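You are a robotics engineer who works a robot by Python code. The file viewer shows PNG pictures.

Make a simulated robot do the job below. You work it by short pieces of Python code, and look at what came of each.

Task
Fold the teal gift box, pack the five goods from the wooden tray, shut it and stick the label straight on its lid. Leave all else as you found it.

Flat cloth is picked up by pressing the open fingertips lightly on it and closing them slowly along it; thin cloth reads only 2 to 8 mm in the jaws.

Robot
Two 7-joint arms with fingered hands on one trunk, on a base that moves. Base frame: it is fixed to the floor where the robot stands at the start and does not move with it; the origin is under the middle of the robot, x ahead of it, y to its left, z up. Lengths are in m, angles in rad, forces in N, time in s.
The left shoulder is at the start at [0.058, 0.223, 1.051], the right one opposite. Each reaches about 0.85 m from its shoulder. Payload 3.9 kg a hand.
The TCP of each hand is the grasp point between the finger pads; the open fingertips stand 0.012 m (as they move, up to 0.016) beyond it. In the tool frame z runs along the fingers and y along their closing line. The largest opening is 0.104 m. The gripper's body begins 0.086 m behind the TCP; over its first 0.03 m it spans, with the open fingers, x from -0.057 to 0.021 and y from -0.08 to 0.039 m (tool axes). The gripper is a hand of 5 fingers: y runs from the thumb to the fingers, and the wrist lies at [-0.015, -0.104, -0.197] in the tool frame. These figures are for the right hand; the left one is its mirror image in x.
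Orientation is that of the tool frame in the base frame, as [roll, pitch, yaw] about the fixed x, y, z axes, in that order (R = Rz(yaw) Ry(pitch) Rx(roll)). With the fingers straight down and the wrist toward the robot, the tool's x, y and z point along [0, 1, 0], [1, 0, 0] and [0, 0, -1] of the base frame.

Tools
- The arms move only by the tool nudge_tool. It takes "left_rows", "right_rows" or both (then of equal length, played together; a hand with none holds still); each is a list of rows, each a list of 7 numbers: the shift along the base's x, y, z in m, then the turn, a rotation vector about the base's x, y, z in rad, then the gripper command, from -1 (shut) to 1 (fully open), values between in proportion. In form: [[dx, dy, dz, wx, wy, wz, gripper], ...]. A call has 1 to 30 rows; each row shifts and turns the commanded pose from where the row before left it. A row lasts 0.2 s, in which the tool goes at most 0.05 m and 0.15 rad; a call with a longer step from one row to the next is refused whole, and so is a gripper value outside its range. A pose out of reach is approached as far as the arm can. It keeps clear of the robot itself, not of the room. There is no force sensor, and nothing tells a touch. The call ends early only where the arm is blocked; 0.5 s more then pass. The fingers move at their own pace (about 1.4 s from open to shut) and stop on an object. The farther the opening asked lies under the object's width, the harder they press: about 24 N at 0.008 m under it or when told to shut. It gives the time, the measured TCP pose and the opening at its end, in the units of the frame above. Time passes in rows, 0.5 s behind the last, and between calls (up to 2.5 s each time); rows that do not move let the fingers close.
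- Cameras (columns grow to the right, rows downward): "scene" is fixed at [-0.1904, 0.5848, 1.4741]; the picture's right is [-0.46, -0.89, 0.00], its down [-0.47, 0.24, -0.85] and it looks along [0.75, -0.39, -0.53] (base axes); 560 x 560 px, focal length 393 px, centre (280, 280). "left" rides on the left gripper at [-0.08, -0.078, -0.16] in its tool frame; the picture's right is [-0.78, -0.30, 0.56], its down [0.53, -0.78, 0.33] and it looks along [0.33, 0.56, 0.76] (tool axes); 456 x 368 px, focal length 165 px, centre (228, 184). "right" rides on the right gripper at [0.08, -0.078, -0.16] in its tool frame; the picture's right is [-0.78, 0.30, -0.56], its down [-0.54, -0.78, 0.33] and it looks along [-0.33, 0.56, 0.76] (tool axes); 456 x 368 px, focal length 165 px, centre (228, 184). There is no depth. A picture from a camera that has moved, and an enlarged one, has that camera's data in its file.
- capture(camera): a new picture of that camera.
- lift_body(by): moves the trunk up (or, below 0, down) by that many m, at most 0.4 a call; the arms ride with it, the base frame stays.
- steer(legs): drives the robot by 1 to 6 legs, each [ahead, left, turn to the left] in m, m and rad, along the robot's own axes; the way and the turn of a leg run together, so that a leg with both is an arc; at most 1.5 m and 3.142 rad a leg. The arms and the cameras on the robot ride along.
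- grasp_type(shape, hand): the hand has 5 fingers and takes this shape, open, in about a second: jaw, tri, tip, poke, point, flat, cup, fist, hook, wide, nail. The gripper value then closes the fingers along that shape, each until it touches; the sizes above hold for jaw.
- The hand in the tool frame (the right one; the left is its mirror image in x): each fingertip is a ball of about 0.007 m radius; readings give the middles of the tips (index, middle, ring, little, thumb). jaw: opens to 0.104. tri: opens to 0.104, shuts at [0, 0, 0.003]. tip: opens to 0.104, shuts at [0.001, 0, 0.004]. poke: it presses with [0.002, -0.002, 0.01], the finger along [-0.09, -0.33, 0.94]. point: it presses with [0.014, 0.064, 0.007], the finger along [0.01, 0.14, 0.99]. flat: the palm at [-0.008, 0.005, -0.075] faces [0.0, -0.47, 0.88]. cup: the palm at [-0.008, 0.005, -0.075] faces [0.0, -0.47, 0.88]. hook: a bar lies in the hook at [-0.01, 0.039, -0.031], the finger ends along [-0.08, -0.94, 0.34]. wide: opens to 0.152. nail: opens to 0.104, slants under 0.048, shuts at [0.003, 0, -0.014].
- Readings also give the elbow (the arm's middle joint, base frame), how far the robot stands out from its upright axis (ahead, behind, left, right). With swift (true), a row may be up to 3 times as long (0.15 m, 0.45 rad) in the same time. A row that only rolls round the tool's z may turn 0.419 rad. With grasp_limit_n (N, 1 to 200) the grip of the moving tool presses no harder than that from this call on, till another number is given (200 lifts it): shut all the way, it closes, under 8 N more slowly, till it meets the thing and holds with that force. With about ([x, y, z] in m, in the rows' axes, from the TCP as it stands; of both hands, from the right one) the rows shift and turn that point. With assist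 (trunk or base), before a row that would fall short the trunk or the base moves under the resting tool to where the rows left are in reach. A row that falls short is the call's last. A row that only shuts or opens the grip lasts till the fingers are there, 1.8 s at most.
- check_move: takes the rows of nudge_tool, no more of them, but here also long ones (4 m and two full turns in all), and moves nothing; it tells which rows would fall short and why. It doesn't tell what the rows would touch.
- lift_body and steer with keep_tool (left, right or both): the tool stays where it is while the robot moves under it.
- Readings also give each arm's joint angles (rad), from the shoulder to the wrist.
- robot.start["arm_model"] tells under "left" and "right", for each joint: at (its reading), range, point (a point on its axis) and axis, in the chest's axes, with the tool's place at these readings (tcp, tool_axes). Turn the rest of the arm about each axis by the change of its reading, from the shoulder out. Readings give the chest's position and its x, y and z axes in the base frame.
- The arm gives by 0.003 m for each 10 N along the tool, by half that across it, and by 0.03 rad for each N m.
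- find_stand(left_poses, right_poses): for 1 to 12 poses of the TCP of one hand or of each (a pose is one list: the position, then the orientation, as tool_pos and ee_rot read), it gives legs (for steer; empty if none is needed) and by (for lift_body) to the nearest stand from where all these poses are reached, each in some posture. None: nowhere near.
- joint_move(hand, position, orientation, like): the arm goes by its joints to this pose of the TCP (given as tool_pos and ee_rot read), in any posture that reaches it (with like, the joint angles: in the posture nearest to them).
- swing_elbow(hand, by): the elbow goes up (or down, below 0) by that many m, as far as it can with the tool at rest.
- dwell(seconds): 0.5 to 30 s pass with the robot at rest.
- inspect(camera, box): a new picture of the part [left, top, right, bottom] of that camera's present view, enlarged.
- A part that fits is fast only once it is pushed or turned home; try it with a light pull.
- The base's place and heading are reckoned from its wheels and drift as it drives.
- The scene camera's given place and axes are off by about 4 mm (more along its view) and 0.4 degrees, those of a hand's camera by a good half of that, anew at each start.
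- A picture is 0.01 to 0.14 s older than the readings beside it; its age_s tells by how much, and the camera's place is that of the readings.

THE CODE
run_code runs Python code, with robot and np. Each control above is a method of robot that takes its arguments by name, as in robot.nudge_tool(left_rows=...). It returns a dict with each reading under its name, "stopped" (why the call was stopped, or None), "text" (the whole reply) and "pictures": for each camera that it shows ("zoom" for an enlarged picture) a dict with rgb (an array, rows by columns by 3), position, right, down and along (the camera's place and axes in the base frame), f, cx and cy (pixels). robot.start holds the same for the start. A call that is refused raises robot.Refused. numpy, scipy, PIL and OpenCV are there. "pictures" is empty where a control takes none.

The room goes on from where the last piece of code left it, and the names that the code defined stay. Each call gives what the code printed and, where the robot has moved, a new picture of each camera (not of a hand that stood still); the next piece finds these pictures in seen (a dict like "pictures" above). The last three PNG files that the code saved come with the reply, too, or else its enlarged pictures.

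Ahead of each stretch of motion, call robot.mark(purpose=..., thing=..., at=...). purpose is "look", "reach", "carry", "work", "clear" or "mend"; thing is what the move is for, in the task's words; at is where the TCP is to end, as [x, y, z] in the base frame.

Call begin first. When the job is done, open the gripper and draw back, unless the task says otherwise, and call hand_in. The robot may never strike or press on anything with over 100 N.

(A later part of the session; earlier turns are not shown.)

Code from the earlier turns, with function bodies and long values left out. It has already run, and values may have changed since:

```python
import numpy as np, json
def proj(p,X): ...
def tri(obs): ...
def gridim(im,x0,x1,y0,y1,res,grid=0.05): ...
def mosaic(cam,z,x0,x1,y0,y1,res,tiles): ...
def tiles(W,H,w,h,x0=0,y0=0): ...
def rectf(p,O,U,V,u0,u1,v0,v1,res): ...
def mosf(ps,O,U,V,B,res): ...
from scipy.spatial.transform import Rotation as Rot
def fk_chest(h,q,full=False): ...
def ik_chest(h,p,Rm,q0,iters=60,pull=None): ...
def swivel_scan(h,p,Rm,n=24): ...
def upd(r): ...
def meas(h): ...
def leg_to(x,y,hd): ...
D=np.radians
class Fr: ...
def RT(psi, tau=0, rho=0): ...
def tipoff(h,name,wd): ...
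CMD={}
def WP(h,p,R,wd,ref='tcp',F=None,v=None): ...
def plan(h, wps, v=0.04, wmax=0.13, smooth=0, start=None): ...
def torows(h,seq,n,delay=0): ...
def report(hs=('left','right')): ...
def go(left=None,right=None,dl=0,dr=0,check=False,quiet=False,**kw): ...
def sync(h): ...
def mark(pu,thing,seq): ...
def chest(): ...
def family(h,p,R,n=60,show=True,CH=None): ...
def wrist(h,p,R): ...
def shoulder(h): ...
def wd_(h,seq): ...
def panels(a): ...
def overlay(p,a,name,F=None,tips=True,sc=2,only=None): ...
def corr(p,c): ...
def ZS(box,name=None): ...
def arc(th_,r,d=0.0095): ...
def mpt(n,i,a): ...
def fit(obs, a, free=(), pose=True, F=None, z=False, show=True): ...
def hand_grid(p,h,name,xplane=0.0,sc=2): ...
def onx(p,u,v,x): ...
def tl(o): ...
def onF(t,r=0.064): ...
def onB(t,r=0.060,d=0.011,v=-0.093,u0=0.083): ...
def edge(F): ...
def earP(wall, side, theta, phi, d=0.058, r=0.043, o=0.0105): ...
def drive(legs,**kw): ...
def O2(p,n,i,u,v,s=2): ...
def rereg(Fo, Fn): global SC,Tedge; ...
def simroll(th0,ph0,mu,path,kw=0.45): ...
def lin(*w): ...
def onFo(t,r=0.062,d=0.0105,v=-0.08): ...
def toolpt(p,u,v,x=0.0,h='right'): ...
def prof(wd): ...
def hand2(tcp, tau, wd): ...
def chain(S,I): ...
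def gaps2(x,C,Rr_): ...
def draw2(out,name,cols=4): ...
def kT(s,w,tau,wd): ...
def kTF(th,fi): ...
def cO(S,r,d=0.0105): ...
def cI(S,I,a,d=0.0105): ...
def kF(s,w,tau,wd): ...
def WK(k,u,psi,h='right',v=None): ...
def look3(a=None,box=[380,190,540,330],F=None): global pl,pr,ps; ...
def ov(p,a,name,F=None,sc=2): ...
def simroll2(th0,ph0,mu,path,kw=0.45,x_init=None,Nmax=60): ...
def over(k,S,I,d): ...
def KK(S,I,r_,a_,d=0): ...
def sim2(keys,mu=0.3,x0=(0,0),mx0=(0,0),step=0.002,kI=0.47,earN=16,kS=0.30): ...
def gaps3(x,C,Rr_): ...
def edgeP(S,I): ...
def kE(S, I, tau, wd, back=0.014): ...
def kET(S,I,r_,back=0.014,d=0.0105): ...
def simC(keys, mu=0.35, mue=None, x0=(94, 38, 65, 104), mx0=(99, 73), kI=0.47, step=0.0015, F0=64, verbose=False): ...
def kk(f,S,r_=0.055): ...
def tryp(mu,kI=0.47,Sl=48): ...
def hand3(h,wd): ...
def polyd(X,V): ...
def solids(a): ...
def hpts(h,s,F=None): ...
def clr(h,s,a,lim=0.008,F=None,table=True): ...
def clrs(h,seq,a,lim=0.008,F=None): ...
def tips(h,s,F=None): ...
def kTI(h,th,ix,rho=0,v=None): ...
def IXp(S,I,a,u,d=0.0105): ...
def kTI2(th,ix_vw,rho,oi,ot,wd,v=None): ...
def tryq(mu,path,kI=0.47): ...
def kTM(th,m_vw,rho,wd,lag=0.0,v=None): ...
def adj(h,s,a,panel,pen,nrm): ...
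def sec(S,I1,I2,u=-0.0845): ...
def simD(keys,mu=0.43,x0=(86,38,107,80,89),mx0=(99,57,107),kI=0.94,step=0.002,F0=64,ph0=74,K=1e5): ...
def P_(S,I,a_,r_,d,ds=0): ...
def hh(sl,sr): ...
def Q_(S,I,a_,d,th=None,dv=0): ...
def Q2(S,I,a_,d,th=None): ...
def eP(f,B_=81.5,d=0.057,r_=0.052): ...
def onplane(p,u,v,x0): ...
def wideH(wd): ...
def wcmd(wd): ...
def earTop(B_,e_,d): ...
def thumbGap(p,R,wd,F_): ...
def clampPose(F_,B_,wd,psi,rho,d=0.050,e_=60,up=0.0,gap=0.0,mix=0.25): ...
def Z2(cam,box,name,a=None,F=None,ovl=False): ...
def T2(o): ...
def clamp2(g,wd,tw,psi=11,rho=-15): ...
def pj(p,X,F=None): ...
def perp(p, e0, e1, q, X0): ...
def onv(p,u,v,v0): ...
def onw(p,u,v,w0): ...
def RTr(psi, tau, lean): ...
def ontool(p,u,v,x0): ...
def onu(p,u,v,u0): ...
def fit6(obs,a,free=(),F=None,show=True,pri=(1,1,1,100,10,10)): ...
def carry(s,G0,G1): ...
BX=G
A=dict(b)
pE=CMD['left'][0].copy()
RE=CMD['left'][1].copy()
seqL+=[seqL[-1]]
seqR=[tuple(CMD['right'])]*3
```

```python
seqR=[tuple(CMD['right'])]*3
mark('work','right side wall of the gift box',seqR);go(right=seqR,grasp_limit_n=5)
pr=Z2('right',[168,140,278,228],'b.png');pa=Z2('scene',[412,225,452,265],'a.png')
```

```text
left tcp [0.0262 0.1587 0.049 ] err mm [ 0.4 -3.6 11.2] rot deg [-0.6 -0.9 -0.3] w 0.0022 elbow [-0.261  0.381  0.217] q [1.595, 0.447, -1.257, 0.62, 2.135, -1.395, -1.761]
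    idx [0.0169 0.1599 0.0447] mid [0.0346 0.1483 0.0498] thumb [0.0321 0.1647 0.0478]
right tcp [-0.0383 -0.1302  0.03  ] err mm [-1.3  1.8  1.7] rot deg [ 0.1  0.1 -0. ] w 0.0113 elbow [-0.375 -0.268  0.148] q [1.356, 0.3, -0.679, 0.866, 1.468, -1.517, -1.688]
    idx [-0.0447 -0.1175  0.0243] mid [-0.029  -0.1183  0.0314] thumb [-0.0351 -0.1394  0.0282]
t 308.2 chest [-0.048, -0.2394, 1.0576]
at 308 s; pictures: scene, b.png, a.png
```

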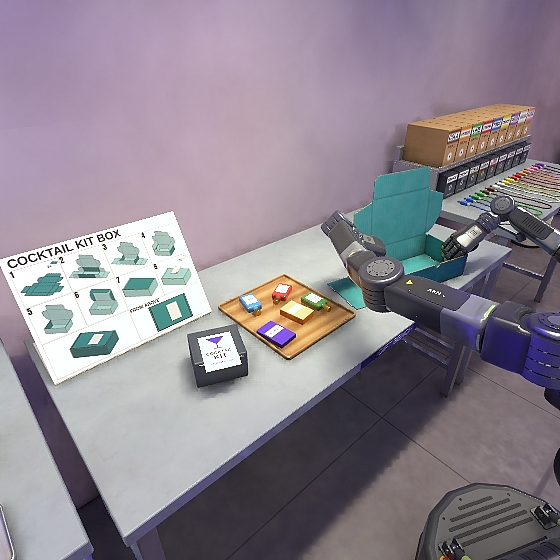

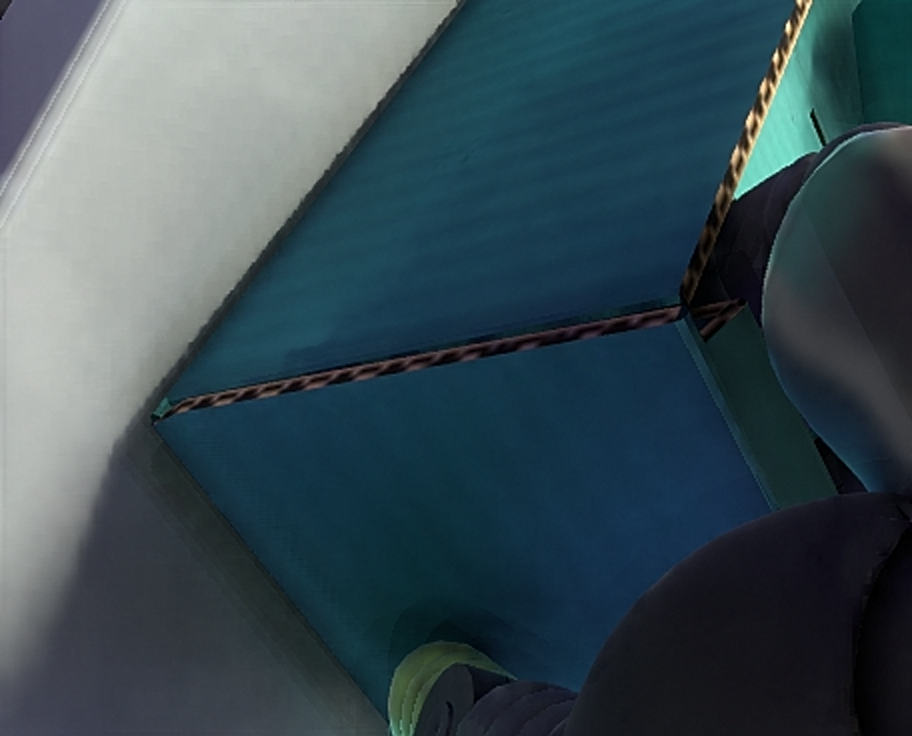

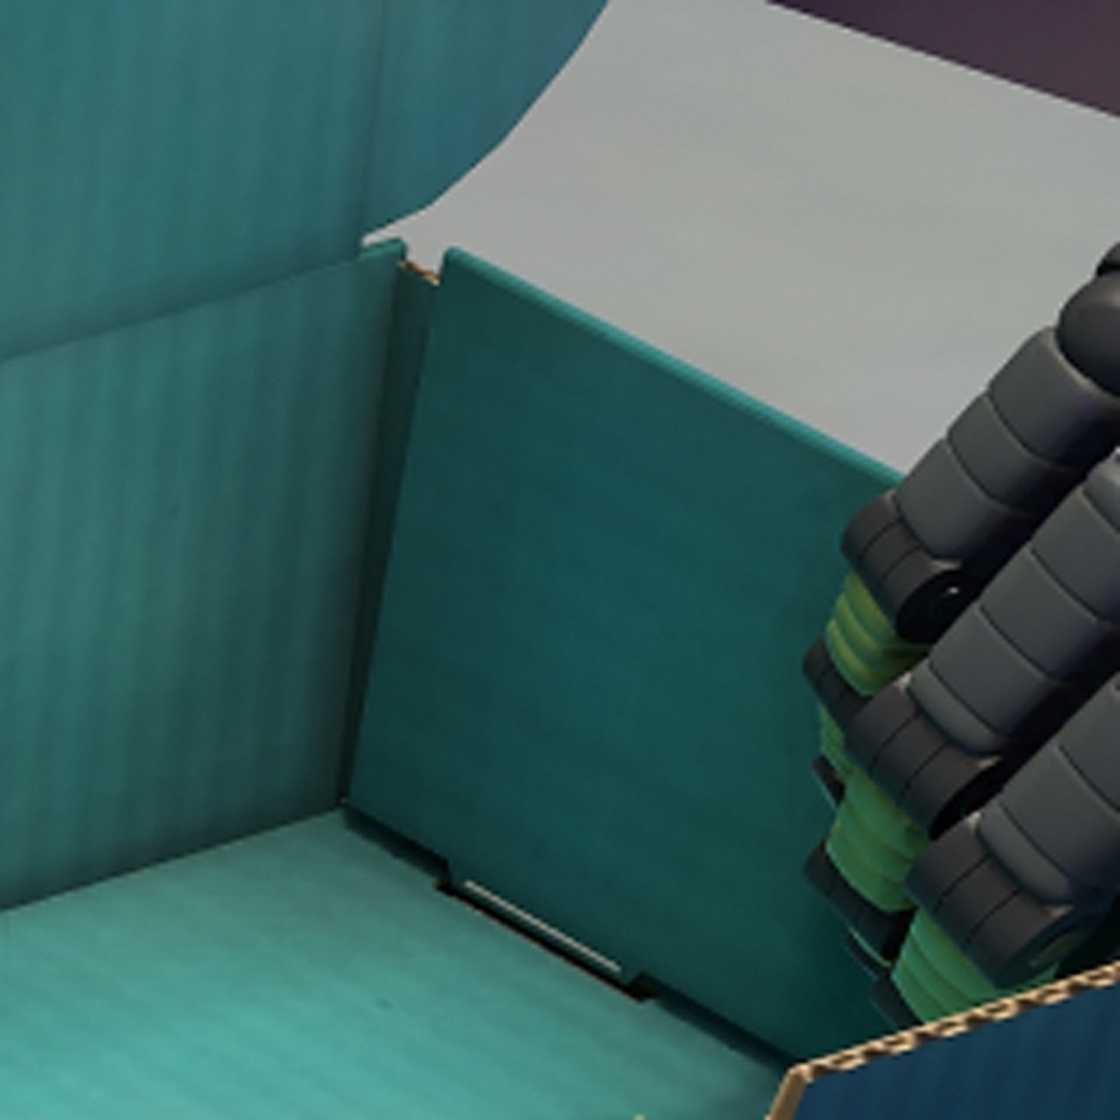

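```python
pR,RR,_=CMD['right'];Rb=BX.R.T@RR
print('tool axes in box',np.round(Rb,3))
def thenar(s): return BX.b(s[0]+s[1]@np.array([0.002,-0.026,-0.066]))
def rotb(R,ax,deg): return BX.R@Rot.from_euler(ax,D(deg)).as_matrix()@BX.R.T@R
print('thenar now',thenar(meas('right')))
R2=rotb(rotb(RR,'z',-4),'x',-7);s2=(pR+BX.R@np.array([0,0.001,-0.005]),R2,0.0)
R3=rotb(R2,'x',-7);s3=(s2[0],R3,0.0)
print(thenar(s2),thenar(s3))
seqR=plan('right',[(*s2,0.002),(*s3,0.002)],wmax=0.05)
clrs('right',[(s[0],s[1],0.01) for s in seqR],A,lim=0.004)
r=go(right=seqR,check=True)
pl=Z2('left',[160,80,240,145],'c.png');pr=Z2('right',[200,140,340,253],'b.png')
```

```text
tool axes in box [[-0.913 -0.177  0.367]
 [-0.153  0.984  0.093]
 [-0.377  0.029 -0.926]]
thenar now [-0.05968837 -0.16227541  0.08957341]
[-0.06061943 -0.15394028  0.08617689] [-0.06061943 -0.14610839  0.08850858]
0 [-0.037 -0.132  0.027] 0.587 {'index-F': 1, 'middle-eFR': 3, 'index-eFR': -1, 'index-SR': 1, 'middle-IR': -6, 'index-IR': -8, 'ring-IR': -2, 'little-IR': -1}
1 [-0.037 -0.131  0.025] 0.583 {'index-F': 0, 'middle-eFR': 3, 'index-eFR': 0, 'index-SR': 1, 'middle-IR': -6, 'index-IR': -8, 'ring-IR': -2, 'little-IR': 0}
2 [-0.037 -0.131  0.024] 0.579 {'index-F': -1, 'middle-eFR': 3, 'index-eFR': 0, 'index-SR': 1, 'middle-IR': -6, 'index-IR': -8, 'ring-IR': -2, 'little-IR': 0}
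3 [-0.037 -0.131  0.023] 0.577 {'index-F': -1, 'middle-eFR': 3, 'index-eFR': 0, 'index-SR': 1, 'middle-IR': -6, 'index-IR': -8, 'ring-IR': -2, 'little-IR': 1}
4 [-0.037 -0.131  0.023] 0.575 {'index-F': -2, 'middle-eFR': 3, 'index-eFR': -1, 'index-SR': 1, 'middle-IR': -6, 'index-IR': -8, 'ring-IR': -2, 'little-IR': 2}
5 [-0.037 -0.131  0.023] 0.574 {'index-F': -2, 'middle-eFR': 3, 'index-eFR': -1, 'index-SR': 1, 'middle-IR': -6, 'index-IR': -7, 'ring-IR': -1, 'little-IR': 3}
6 rows: every row is in reach
right fingertips at the last pose, as now bent (base frame): [[0.562, -0.459, 0.815], [0.577, -0.459, 0.822], [0.591, -0.455, 0.83], [0.6, -0.45, 0.846], [0.57, -0.48, 0.824]]
at 308 s; pictures: scene, c.png, b.png
```

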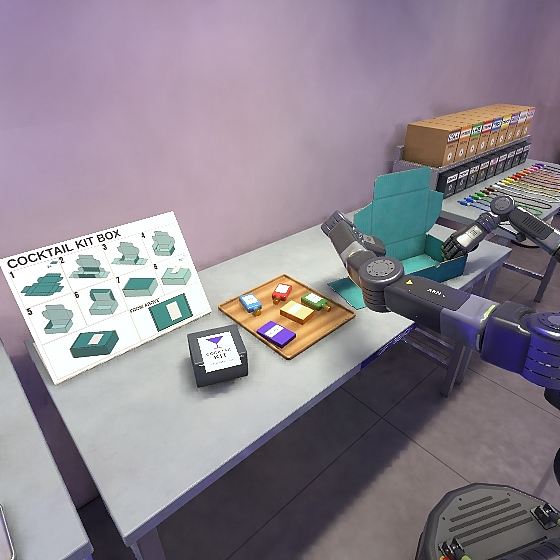

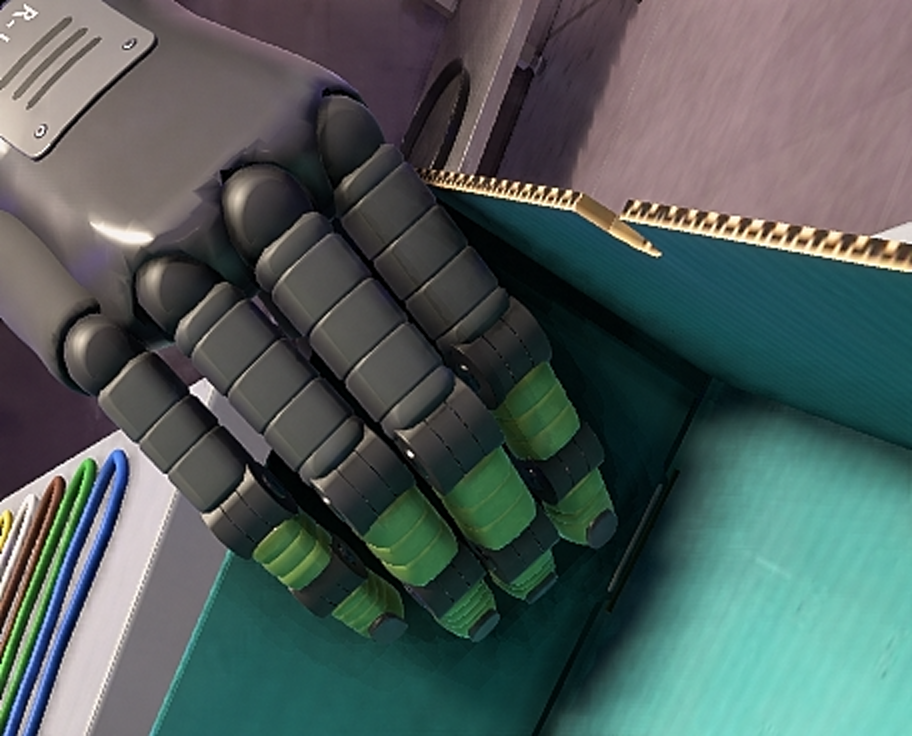

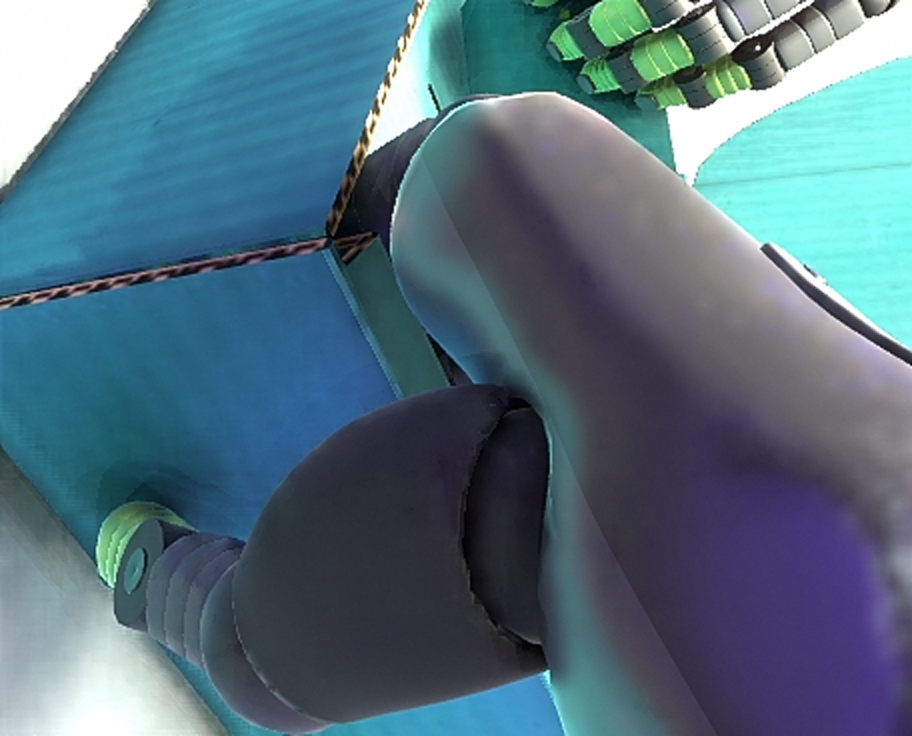

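```python
s2=WP('right',[-0.035,-0.1295,0.0235],RTr(92,-3,15),0.0);s3=WP('right',[-0.035,-0.129,0.0235],RTr(92,-12,15),0.0)
print(thenar(s2),thenar(s3))
seqR=plan('right',[(*s2[:3],0.002)],wmax=0.05)
clrs('right',[(s[0],s[1],0.01) for s in seqR]+[(s3[0],s3[1],0.01),(s3[0],s3[1],0.05)],A,lim=0.006)
r=go(right=seqR+[s3[:3]],check=True)
if 'every row' in r['text']:
    mark('work','right side wall of the gift box',seqR);go(right=seqR)
    pr=Z2('right',[168,130,308,243],'b.png');pa=Z2('scene',[412,225,452,265],'a.png')
```

```text
[-0.05358268 -0.15206628  0.08816411] [-0.05464381 -0.14077233  0.09066795]
0 [-0.037 -0.131  0.027] 0.591 {'index-F': 3, 'middle-eFR': 3, 'thumb-eFR': 6, 'index-eFR': 0, 'middle-SR': 4, 'thumb-SR': 5, 'index-SR': 1, 'middle-IR': -6, 'index-IR': -8, 'ring-IR': -3, 'little-IR': -1}
1 [-0.036 -0.131  0.026] 0.591 {'index-F': 5, 'middle-eFR': 3, 'thumb-eFR': 6, 'index-eFR': 0, 'middle-SR': 4, 'thumb-SR': 4, 'index-SR': 2, 'middle-IR': -6, 'index-IR': -8, 'ring-IR': -3, 'little-IR': -1}
2 [-0.036 -0.13   0.025] 0.592 {'middle-eFR': 3, 'thumb-eFR': 5, 'index-eFR': 1, 'middle-SR': 4, 'thumb-SR': 4, 'index-SR': 2, 'middle-IR': -6, 'index-IR': -8, 'ring-IR': -3, 'little-IR': -2}
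3 [-0.035 -0.13   0.024] 0.592 {'middle-eFR': 4, 'thumb-eFR': 5, 'index-eFR': 2, 'middle-SR': 5, 'thumb-SR': 4, 'index-SR': 3, 'middle-IR': -5, 'index-IR': -7, 'ring-IR': -3, 'little-IR': -2}
4 [-0.035 -0.129  0.023] 0.593 {'middle-eFR': 4, 'thumb-eFR': 4, 'index-eFR': 2, 'middle-SR': 5, 'thumb-SR': 3, 'index-SR': 4, 'middle-IR': -5, 'index-IR': -7, 'ring-IR': -3, 'little-IR': -2}
5 [-0.035 -0.129  0.023] 0.584 {'middle-eFR': 3, 'thumb-eFR': 4, 'index-eFR': 2, 'middle-SR': 4, 'thumb-SR': 3, 'index-SR': 3, 'middle-IR': -6, 'index-IR': -7, 'ring-IR': -3, 'little-IR': 0}
6 [-0.035 -0.129  0.023] 0.584 {'middle-base': 6, 'index-base': 2, 'index-table': 5}
6 rows: every row is in reach
right fingertips at the last pose, as now bent (base frame): [[0.564, -0.456, 0.815], [0.581, -0.459, 0.821], [0.595, -0.457, 0.828], [0.607, -0.454, 0.843], [0.57, -0.478, 0.824]]
left tcp [0.0258 0.1595 0.0493] err mm [-0.  -2.8 11.5] rot deg [-0.5 -1.  -0.5] w 0.0022 elbow [-0.264  0.375  0.216] q [1.592, 0.443, -1.258, 0.614, 2.133, -1.396, -1.768]
    idx [0.0165 0.1608 0.045 ] mid [0.0341 0.1491 0.0501] thumb [0.0317 0.1655 0.0481]
right tcp [-0.0362 -0.1285  0.0263] err mm [-1.2  1.   2.8] rot deg [-0.  -0.1  0. ] w 0.011 elbow [-0.367 -0.258  0.163] q [1.407, 0.276, -0.78, 0.846, 1.395, -1.492, -1.466]
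    idx [-0.0413 -0.1173  0.0217] mid [-0.0251 -0.1182  0.0255] thumb [-0.0348 -0.1396  0.0252]
t 309.8 chest [-0.0475, -0.2389, 1.0597]
at 310 s; pictures: scene, right, b.png, a.png
```

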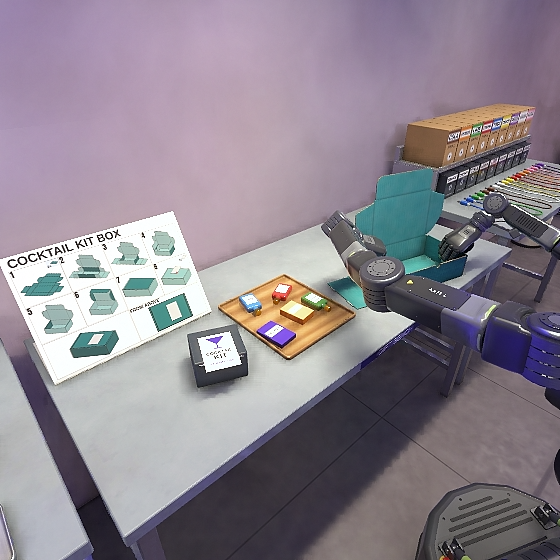

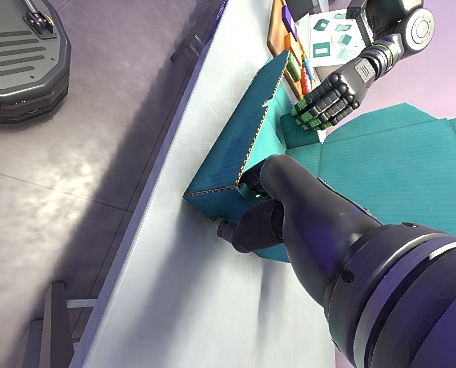

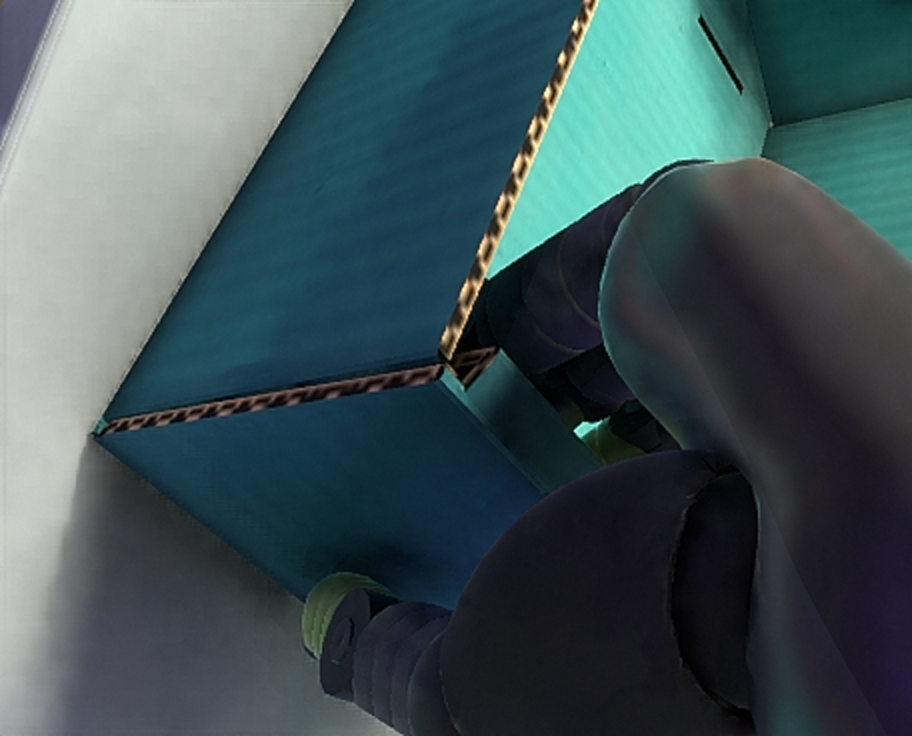

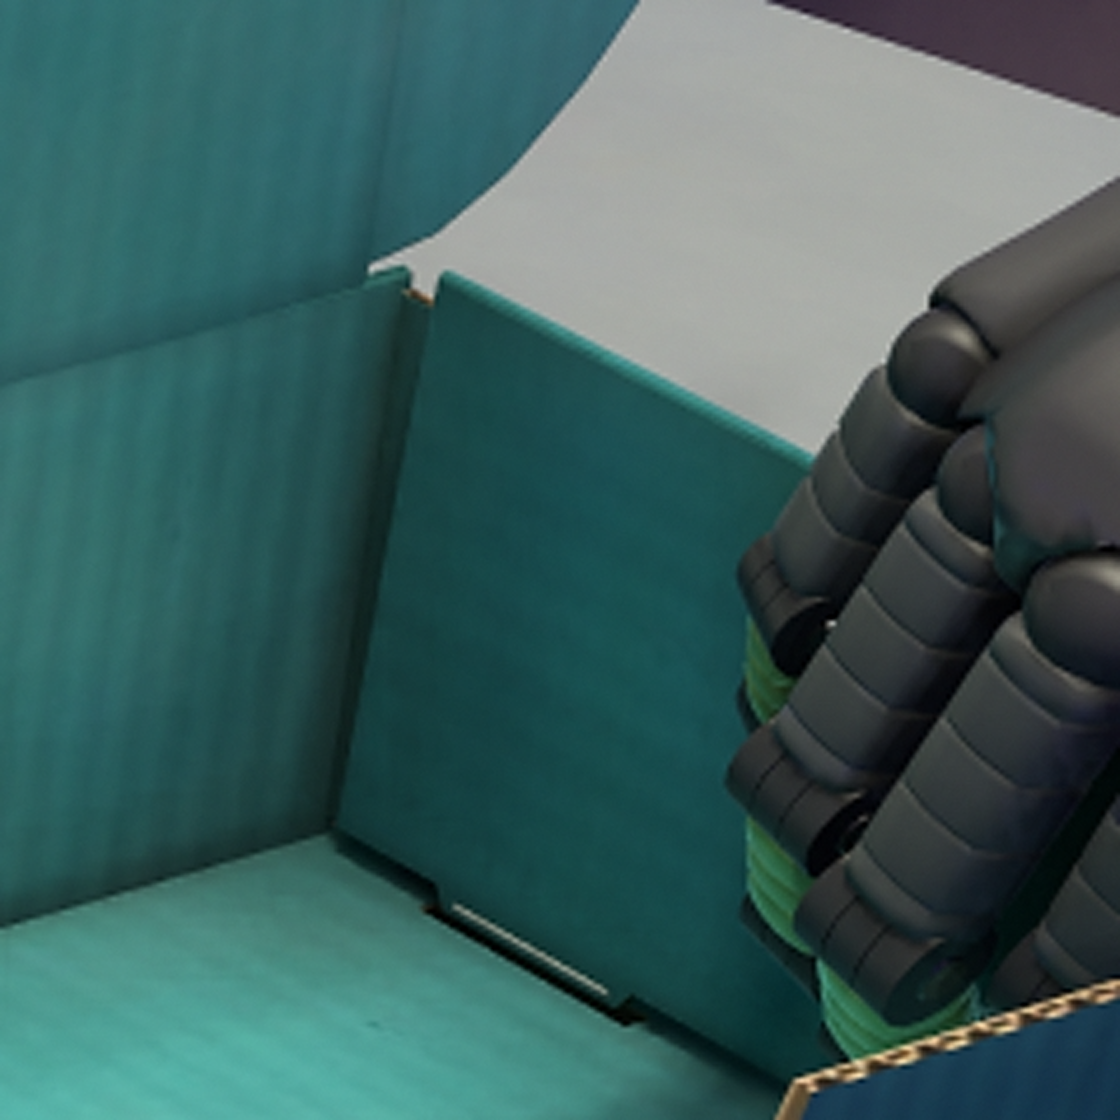

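```python
pr2=Z2('right',[226,175,262,204],'b.png');pl=Z2('left',[185,105,235,145],'c.png');ps=Z2('scene',[315,160,495,340],'a.png')
```

```text
at 310 s; pictures: b.png, c.png, a.png
```

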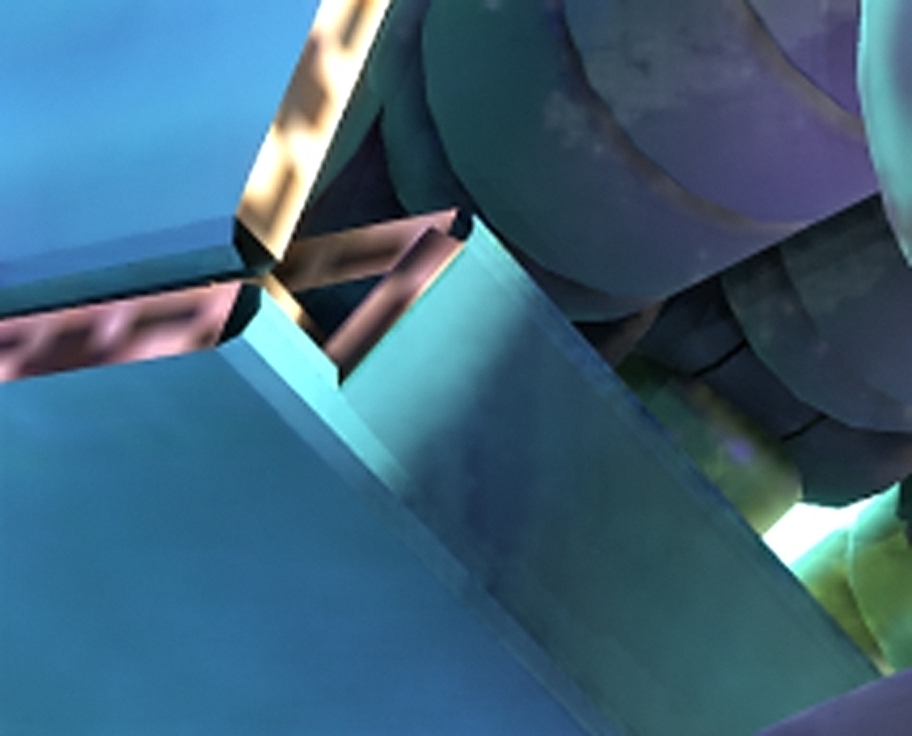

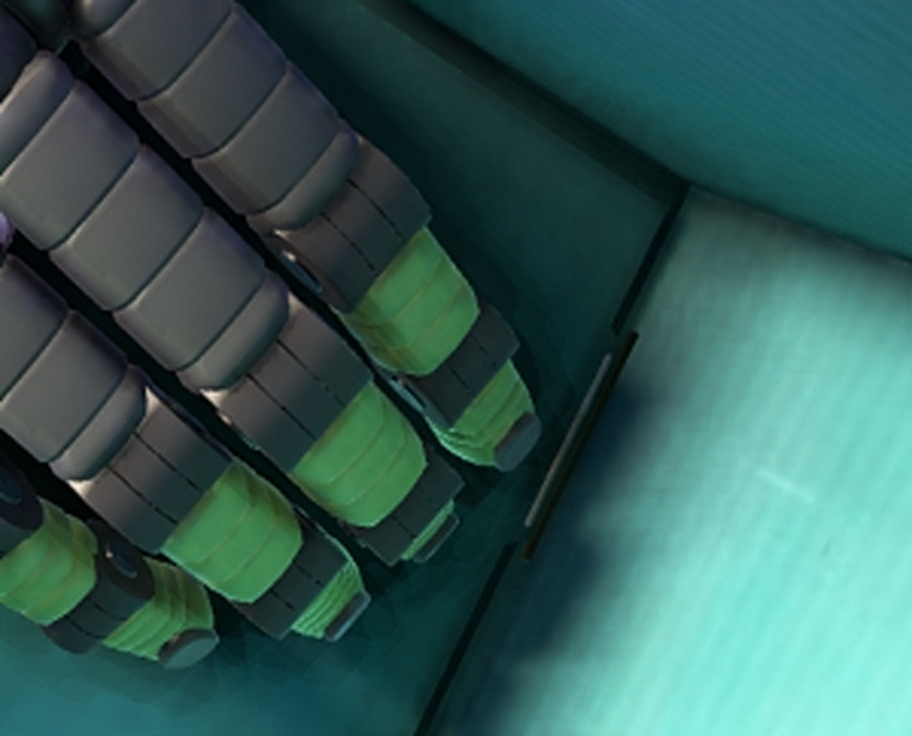

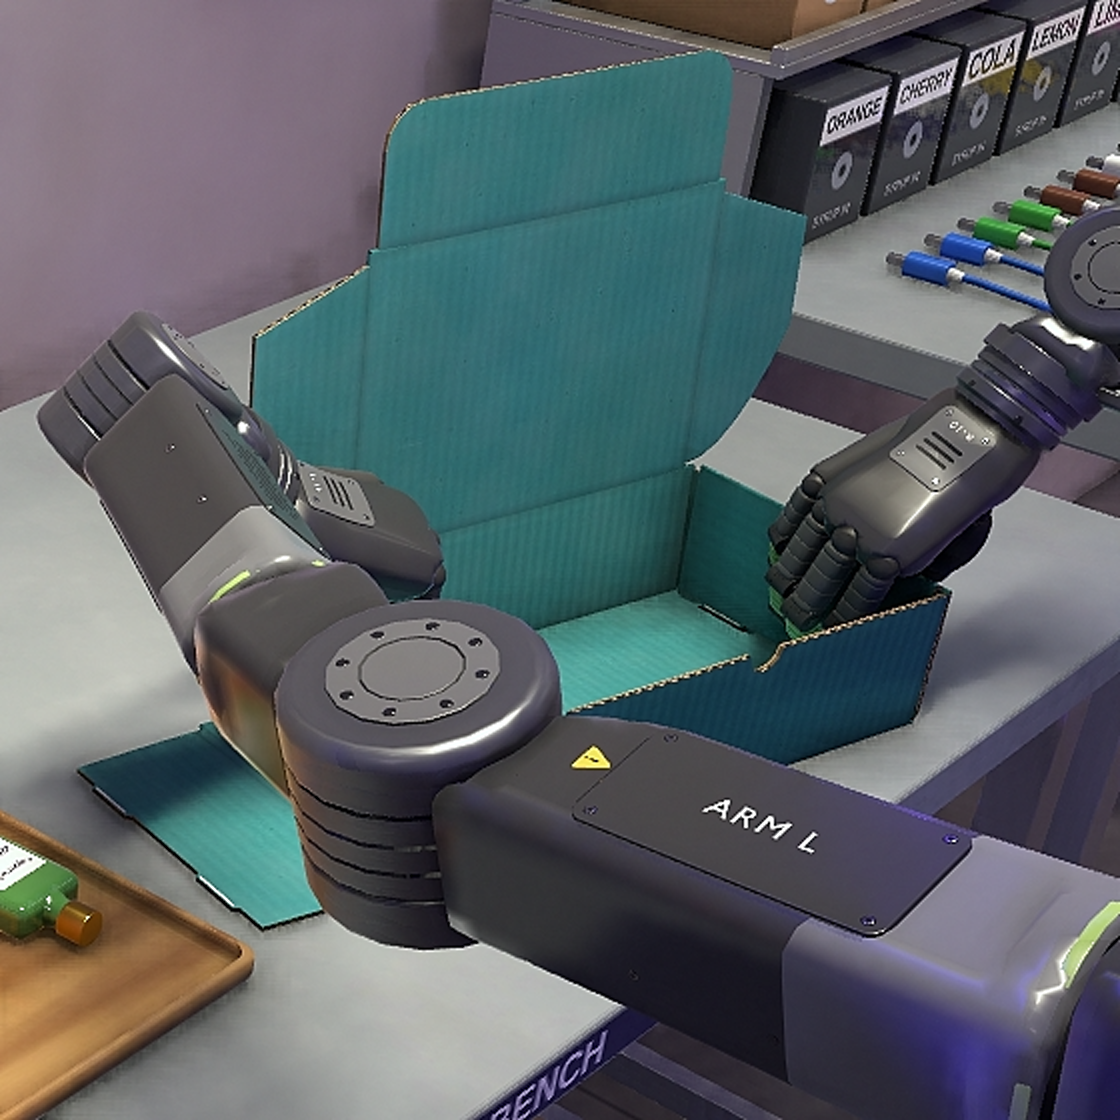

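```python
obs=[O2(ps,'IL',1,266,924),O2(ps,'IL',2,78,771),O2(ps,'lid',2,370,251),O2(ps,'lid',3,725,180),O2(ps,'fR',4,806,216),O2(ps,'fL',4,255,337),
 O2(pa,'base',3,335,832),O2(pa,'B',3,408,270) if False else O2(pa,'slotR1',2,424,910) if False else O2(pa,'base',3,335,832),
 O2(pr,'SR',0,98,430),O2(pr,'SR',1,442,368)]
G,b=fit6(obs,A,['B'],pri=(1,1,1,1000,30,300))
G,b=fit(obs,A,['B'])
overlay(pa,b,'a.png',F=G)
# link end: h2 corner and h1 corner as seen by the right camera, on planes u=-0.080 / -0.0845
BXs=BX;BX=G
print('link outer top corner',onu(pr2,342,385,-0.080),'link inner top corner',onu(pr2,468,240,-0.080),'S top outer',onu(pr2,220,346,-0.0845),'S top inner',onu(pr2,243,281,-0.0845),'I top inner face',onu(pr2,457,209,-0.080),'F top',onu(pr2,238,216,-0.086))
BX=BXs
```

```text
shift [-0.0033 -0.003   0.0013] turn 0.65 roll,pitch [0.15 0.37] {'B': 86.0} res mm [-1.   0.7 -0.4 -1.1  0.6  1.1 -1.1  0.1 -0.1  0.2  0.4  0.1 -0.8 -1.9
 -0.8 -1.9 -3.3 -0.8 -1.8  0.4]
shift [-0.0021 -0.0038  0.    ] turn 0.47 heading -0.05 {'B': np.float64(85.7)} res mm [-2.   1.6 -0.7 -1.   0.2  1.7 -1.1  0.3  0.1  0.3 -0.   0.7 -0.7 -2.1
 -0.7 -2.1 -3.8  0.2 -2.9  1. ]
link outer top corner [-0.08       -0.12844685  0.08437292] link inner top corner [-0.08       -0.12328656  0.08728107] S top outer [-0.0845     -0.13026001  0.0836898 ] S top inner [-0.0845     -0.12777241  0.08352336] I top inner face [-0.08       -0.12189777  0.08632842] F top [-0.086      -0.12651787  0.08392832]
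at 310 s; pictures: a.png
```

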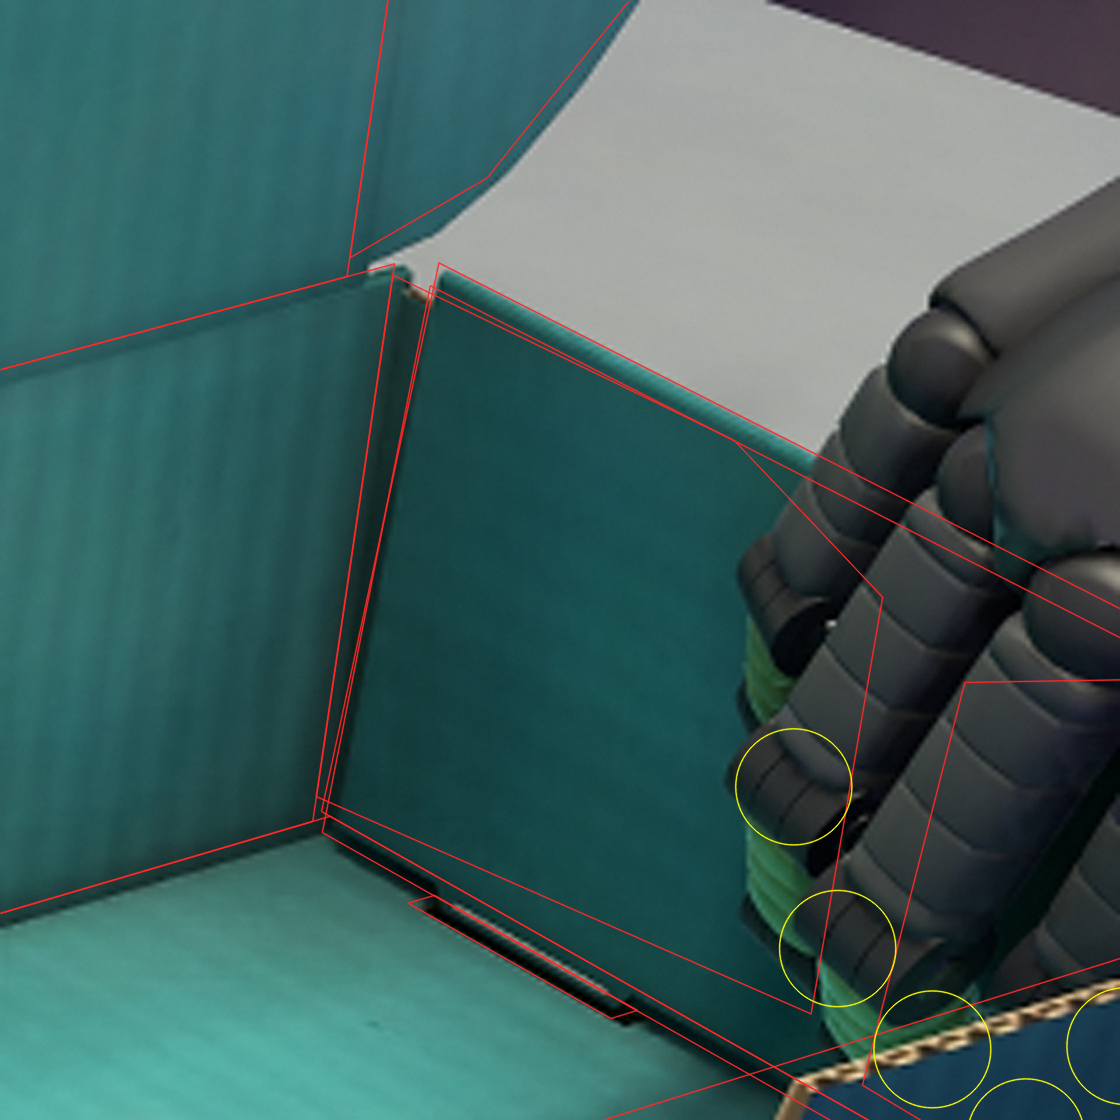

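```python
seqR=plan('right',[(*s3[:3],0.002)],wmax=0.045);seqR+=[seqR[-1]]
mark('work','right side wall of the gift box',seqR);go(right=seqR)
pr=Z2('right',[168,130,308,243],'b.png');pa=Z2('scene',[412,225,452,265],'a.png')
```

```text
left tcp [0.0258 0.1596 0.0492] err mm [-0.  -2.7 11.4] rot deg [-0.5 -1.  -0.5] w 0.0022 elbow [-0.264  0.375  0.216] q [1.592, 0.443, -1.258, 0.614, 2.133, -1.396, -1.768]
    idx [0.0165 0.1609 0.0449] mid [0.0341 0.1492 0.05  ] thumb [0.0317 0.1656 0.048 ]
right tcp [-0.0367 -0.1291  0.026 ] err mm [-1.7 -0.1  2.5] rot deg [ 0.3 -0.1  0.2] w 0.0107 elbow [-0.361 -0.252  0.165] q [1.424, 0.267, -0.853, 0.92, 1.286, -1.492, -1.353]
    idx [-0.0414 -0.1185  0.0198] mid [-0.0252 -0.1202  0.0247] thumb [-0.0361 -0.1399  0.0264]
t 311.1 chest [-0.0474, -0.239, 1.0597]
at 311 s; pictures: scene, right, b.png, a.png
```

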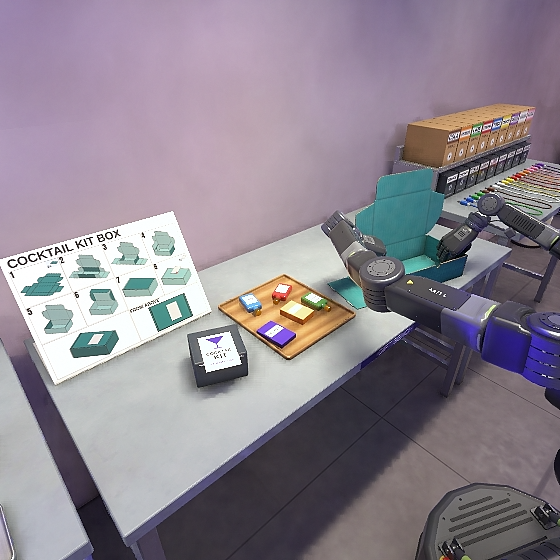

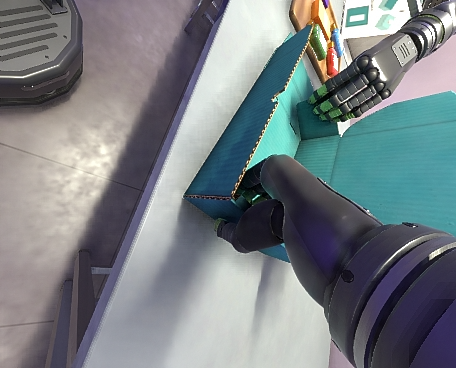

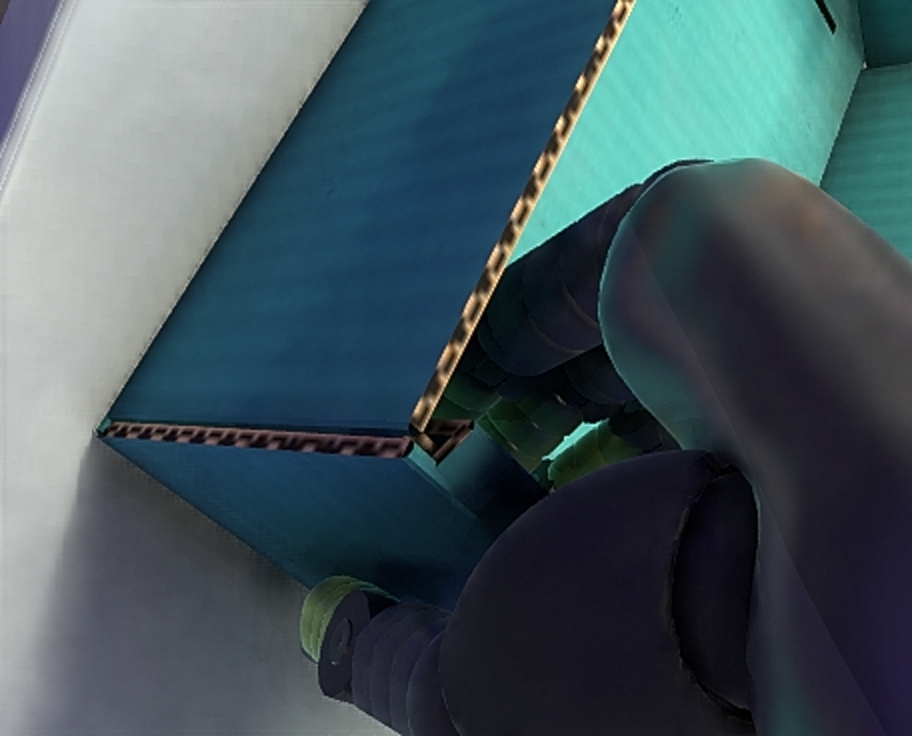

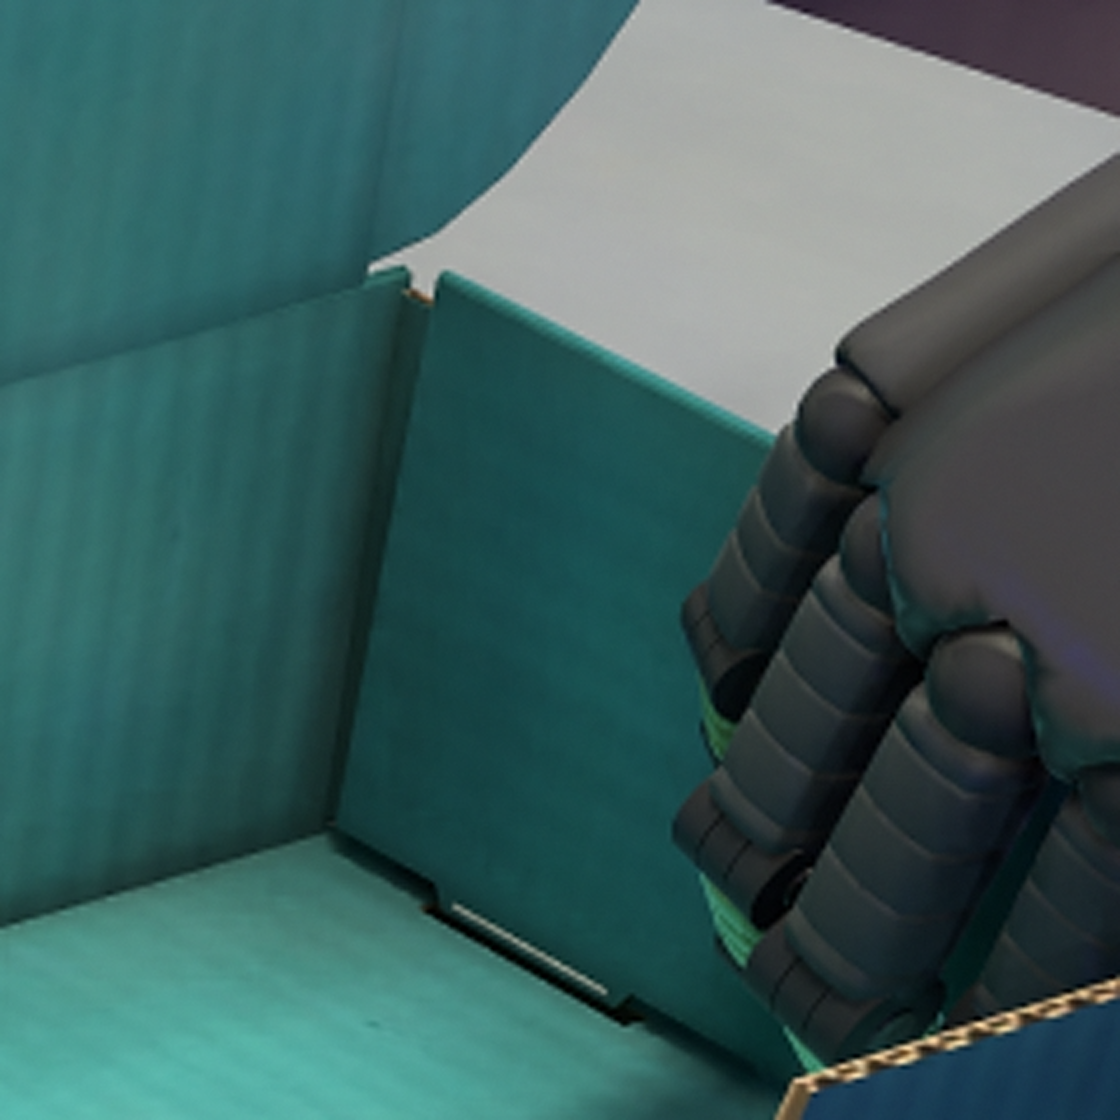

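```python
pE2=CMD['left'][0]+BX.R@np.array([-0.003,-0.001,-0.002]);RE2=rotb(CMD['left'][1],'y',-6)
seqL=plan('left',[(pE2,RE2,0.0,0.002)],wmax=0.035);seqL+=[seqL[-1]]
r=go(left=seqL,check=True)
if 'every row' in r['text']:
    mark('work','back wall of the gift box',seqL);go(left=seqL,grasp_limit_n=200)
    pl=Z2('left',[170,120,350,265],'c.png');pa=Z2('scene',[412,225,452,265],'a.png');pr=Z2('right',[168,130,308,243],'b.png')
```

```text
4 rows: every row is in reach
left fingertips at the last pose, as now bent (base frame): [[0.62, -0.178, 0.832], [0.638, -0.189, 0.838], [0.65, -0.196, 0.848], [0.659, -0.2, 0.865], [0.635, -0.173, 0.836]]
left tcp [0.0231 0.1584 0.0435] err mm [ 0.3 -2.9  7.7] rot deg [-0.5 -0.6 -0.7] w 0.0022 elbow [-0.27   0.41   0.211] q [1.576, 0.546, -1.306, 0.827, 2.149, -1.257, -1.759]
    idx [0.0143 0.1597 0.0383] mid [0.0313 0.148  0.0451] thumb [0.0291 0.1643 0.0429]
right tcp [-0.0366 -0.1289  0.0259] err mm [-1.6  0.1  2.4] rot deg [ 0.2 -0.   0.2] w 0.011 elbow [-0.362 -0.254  0.168] q [1.426, 0.267, -0.852, 0.923, 1.286, -1.496, -1.351]
    idx [-0.0419 -0.1204  0.0192] mid [-0.0251 -0.1201  0.0245] thumb [-0.0369 -0.1417  0.0266]
t 312.0 chest [-0.047, -0.2395, 1.0577]
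at 312 s; pictures: scene, left, c.png, a.png, b.png
```

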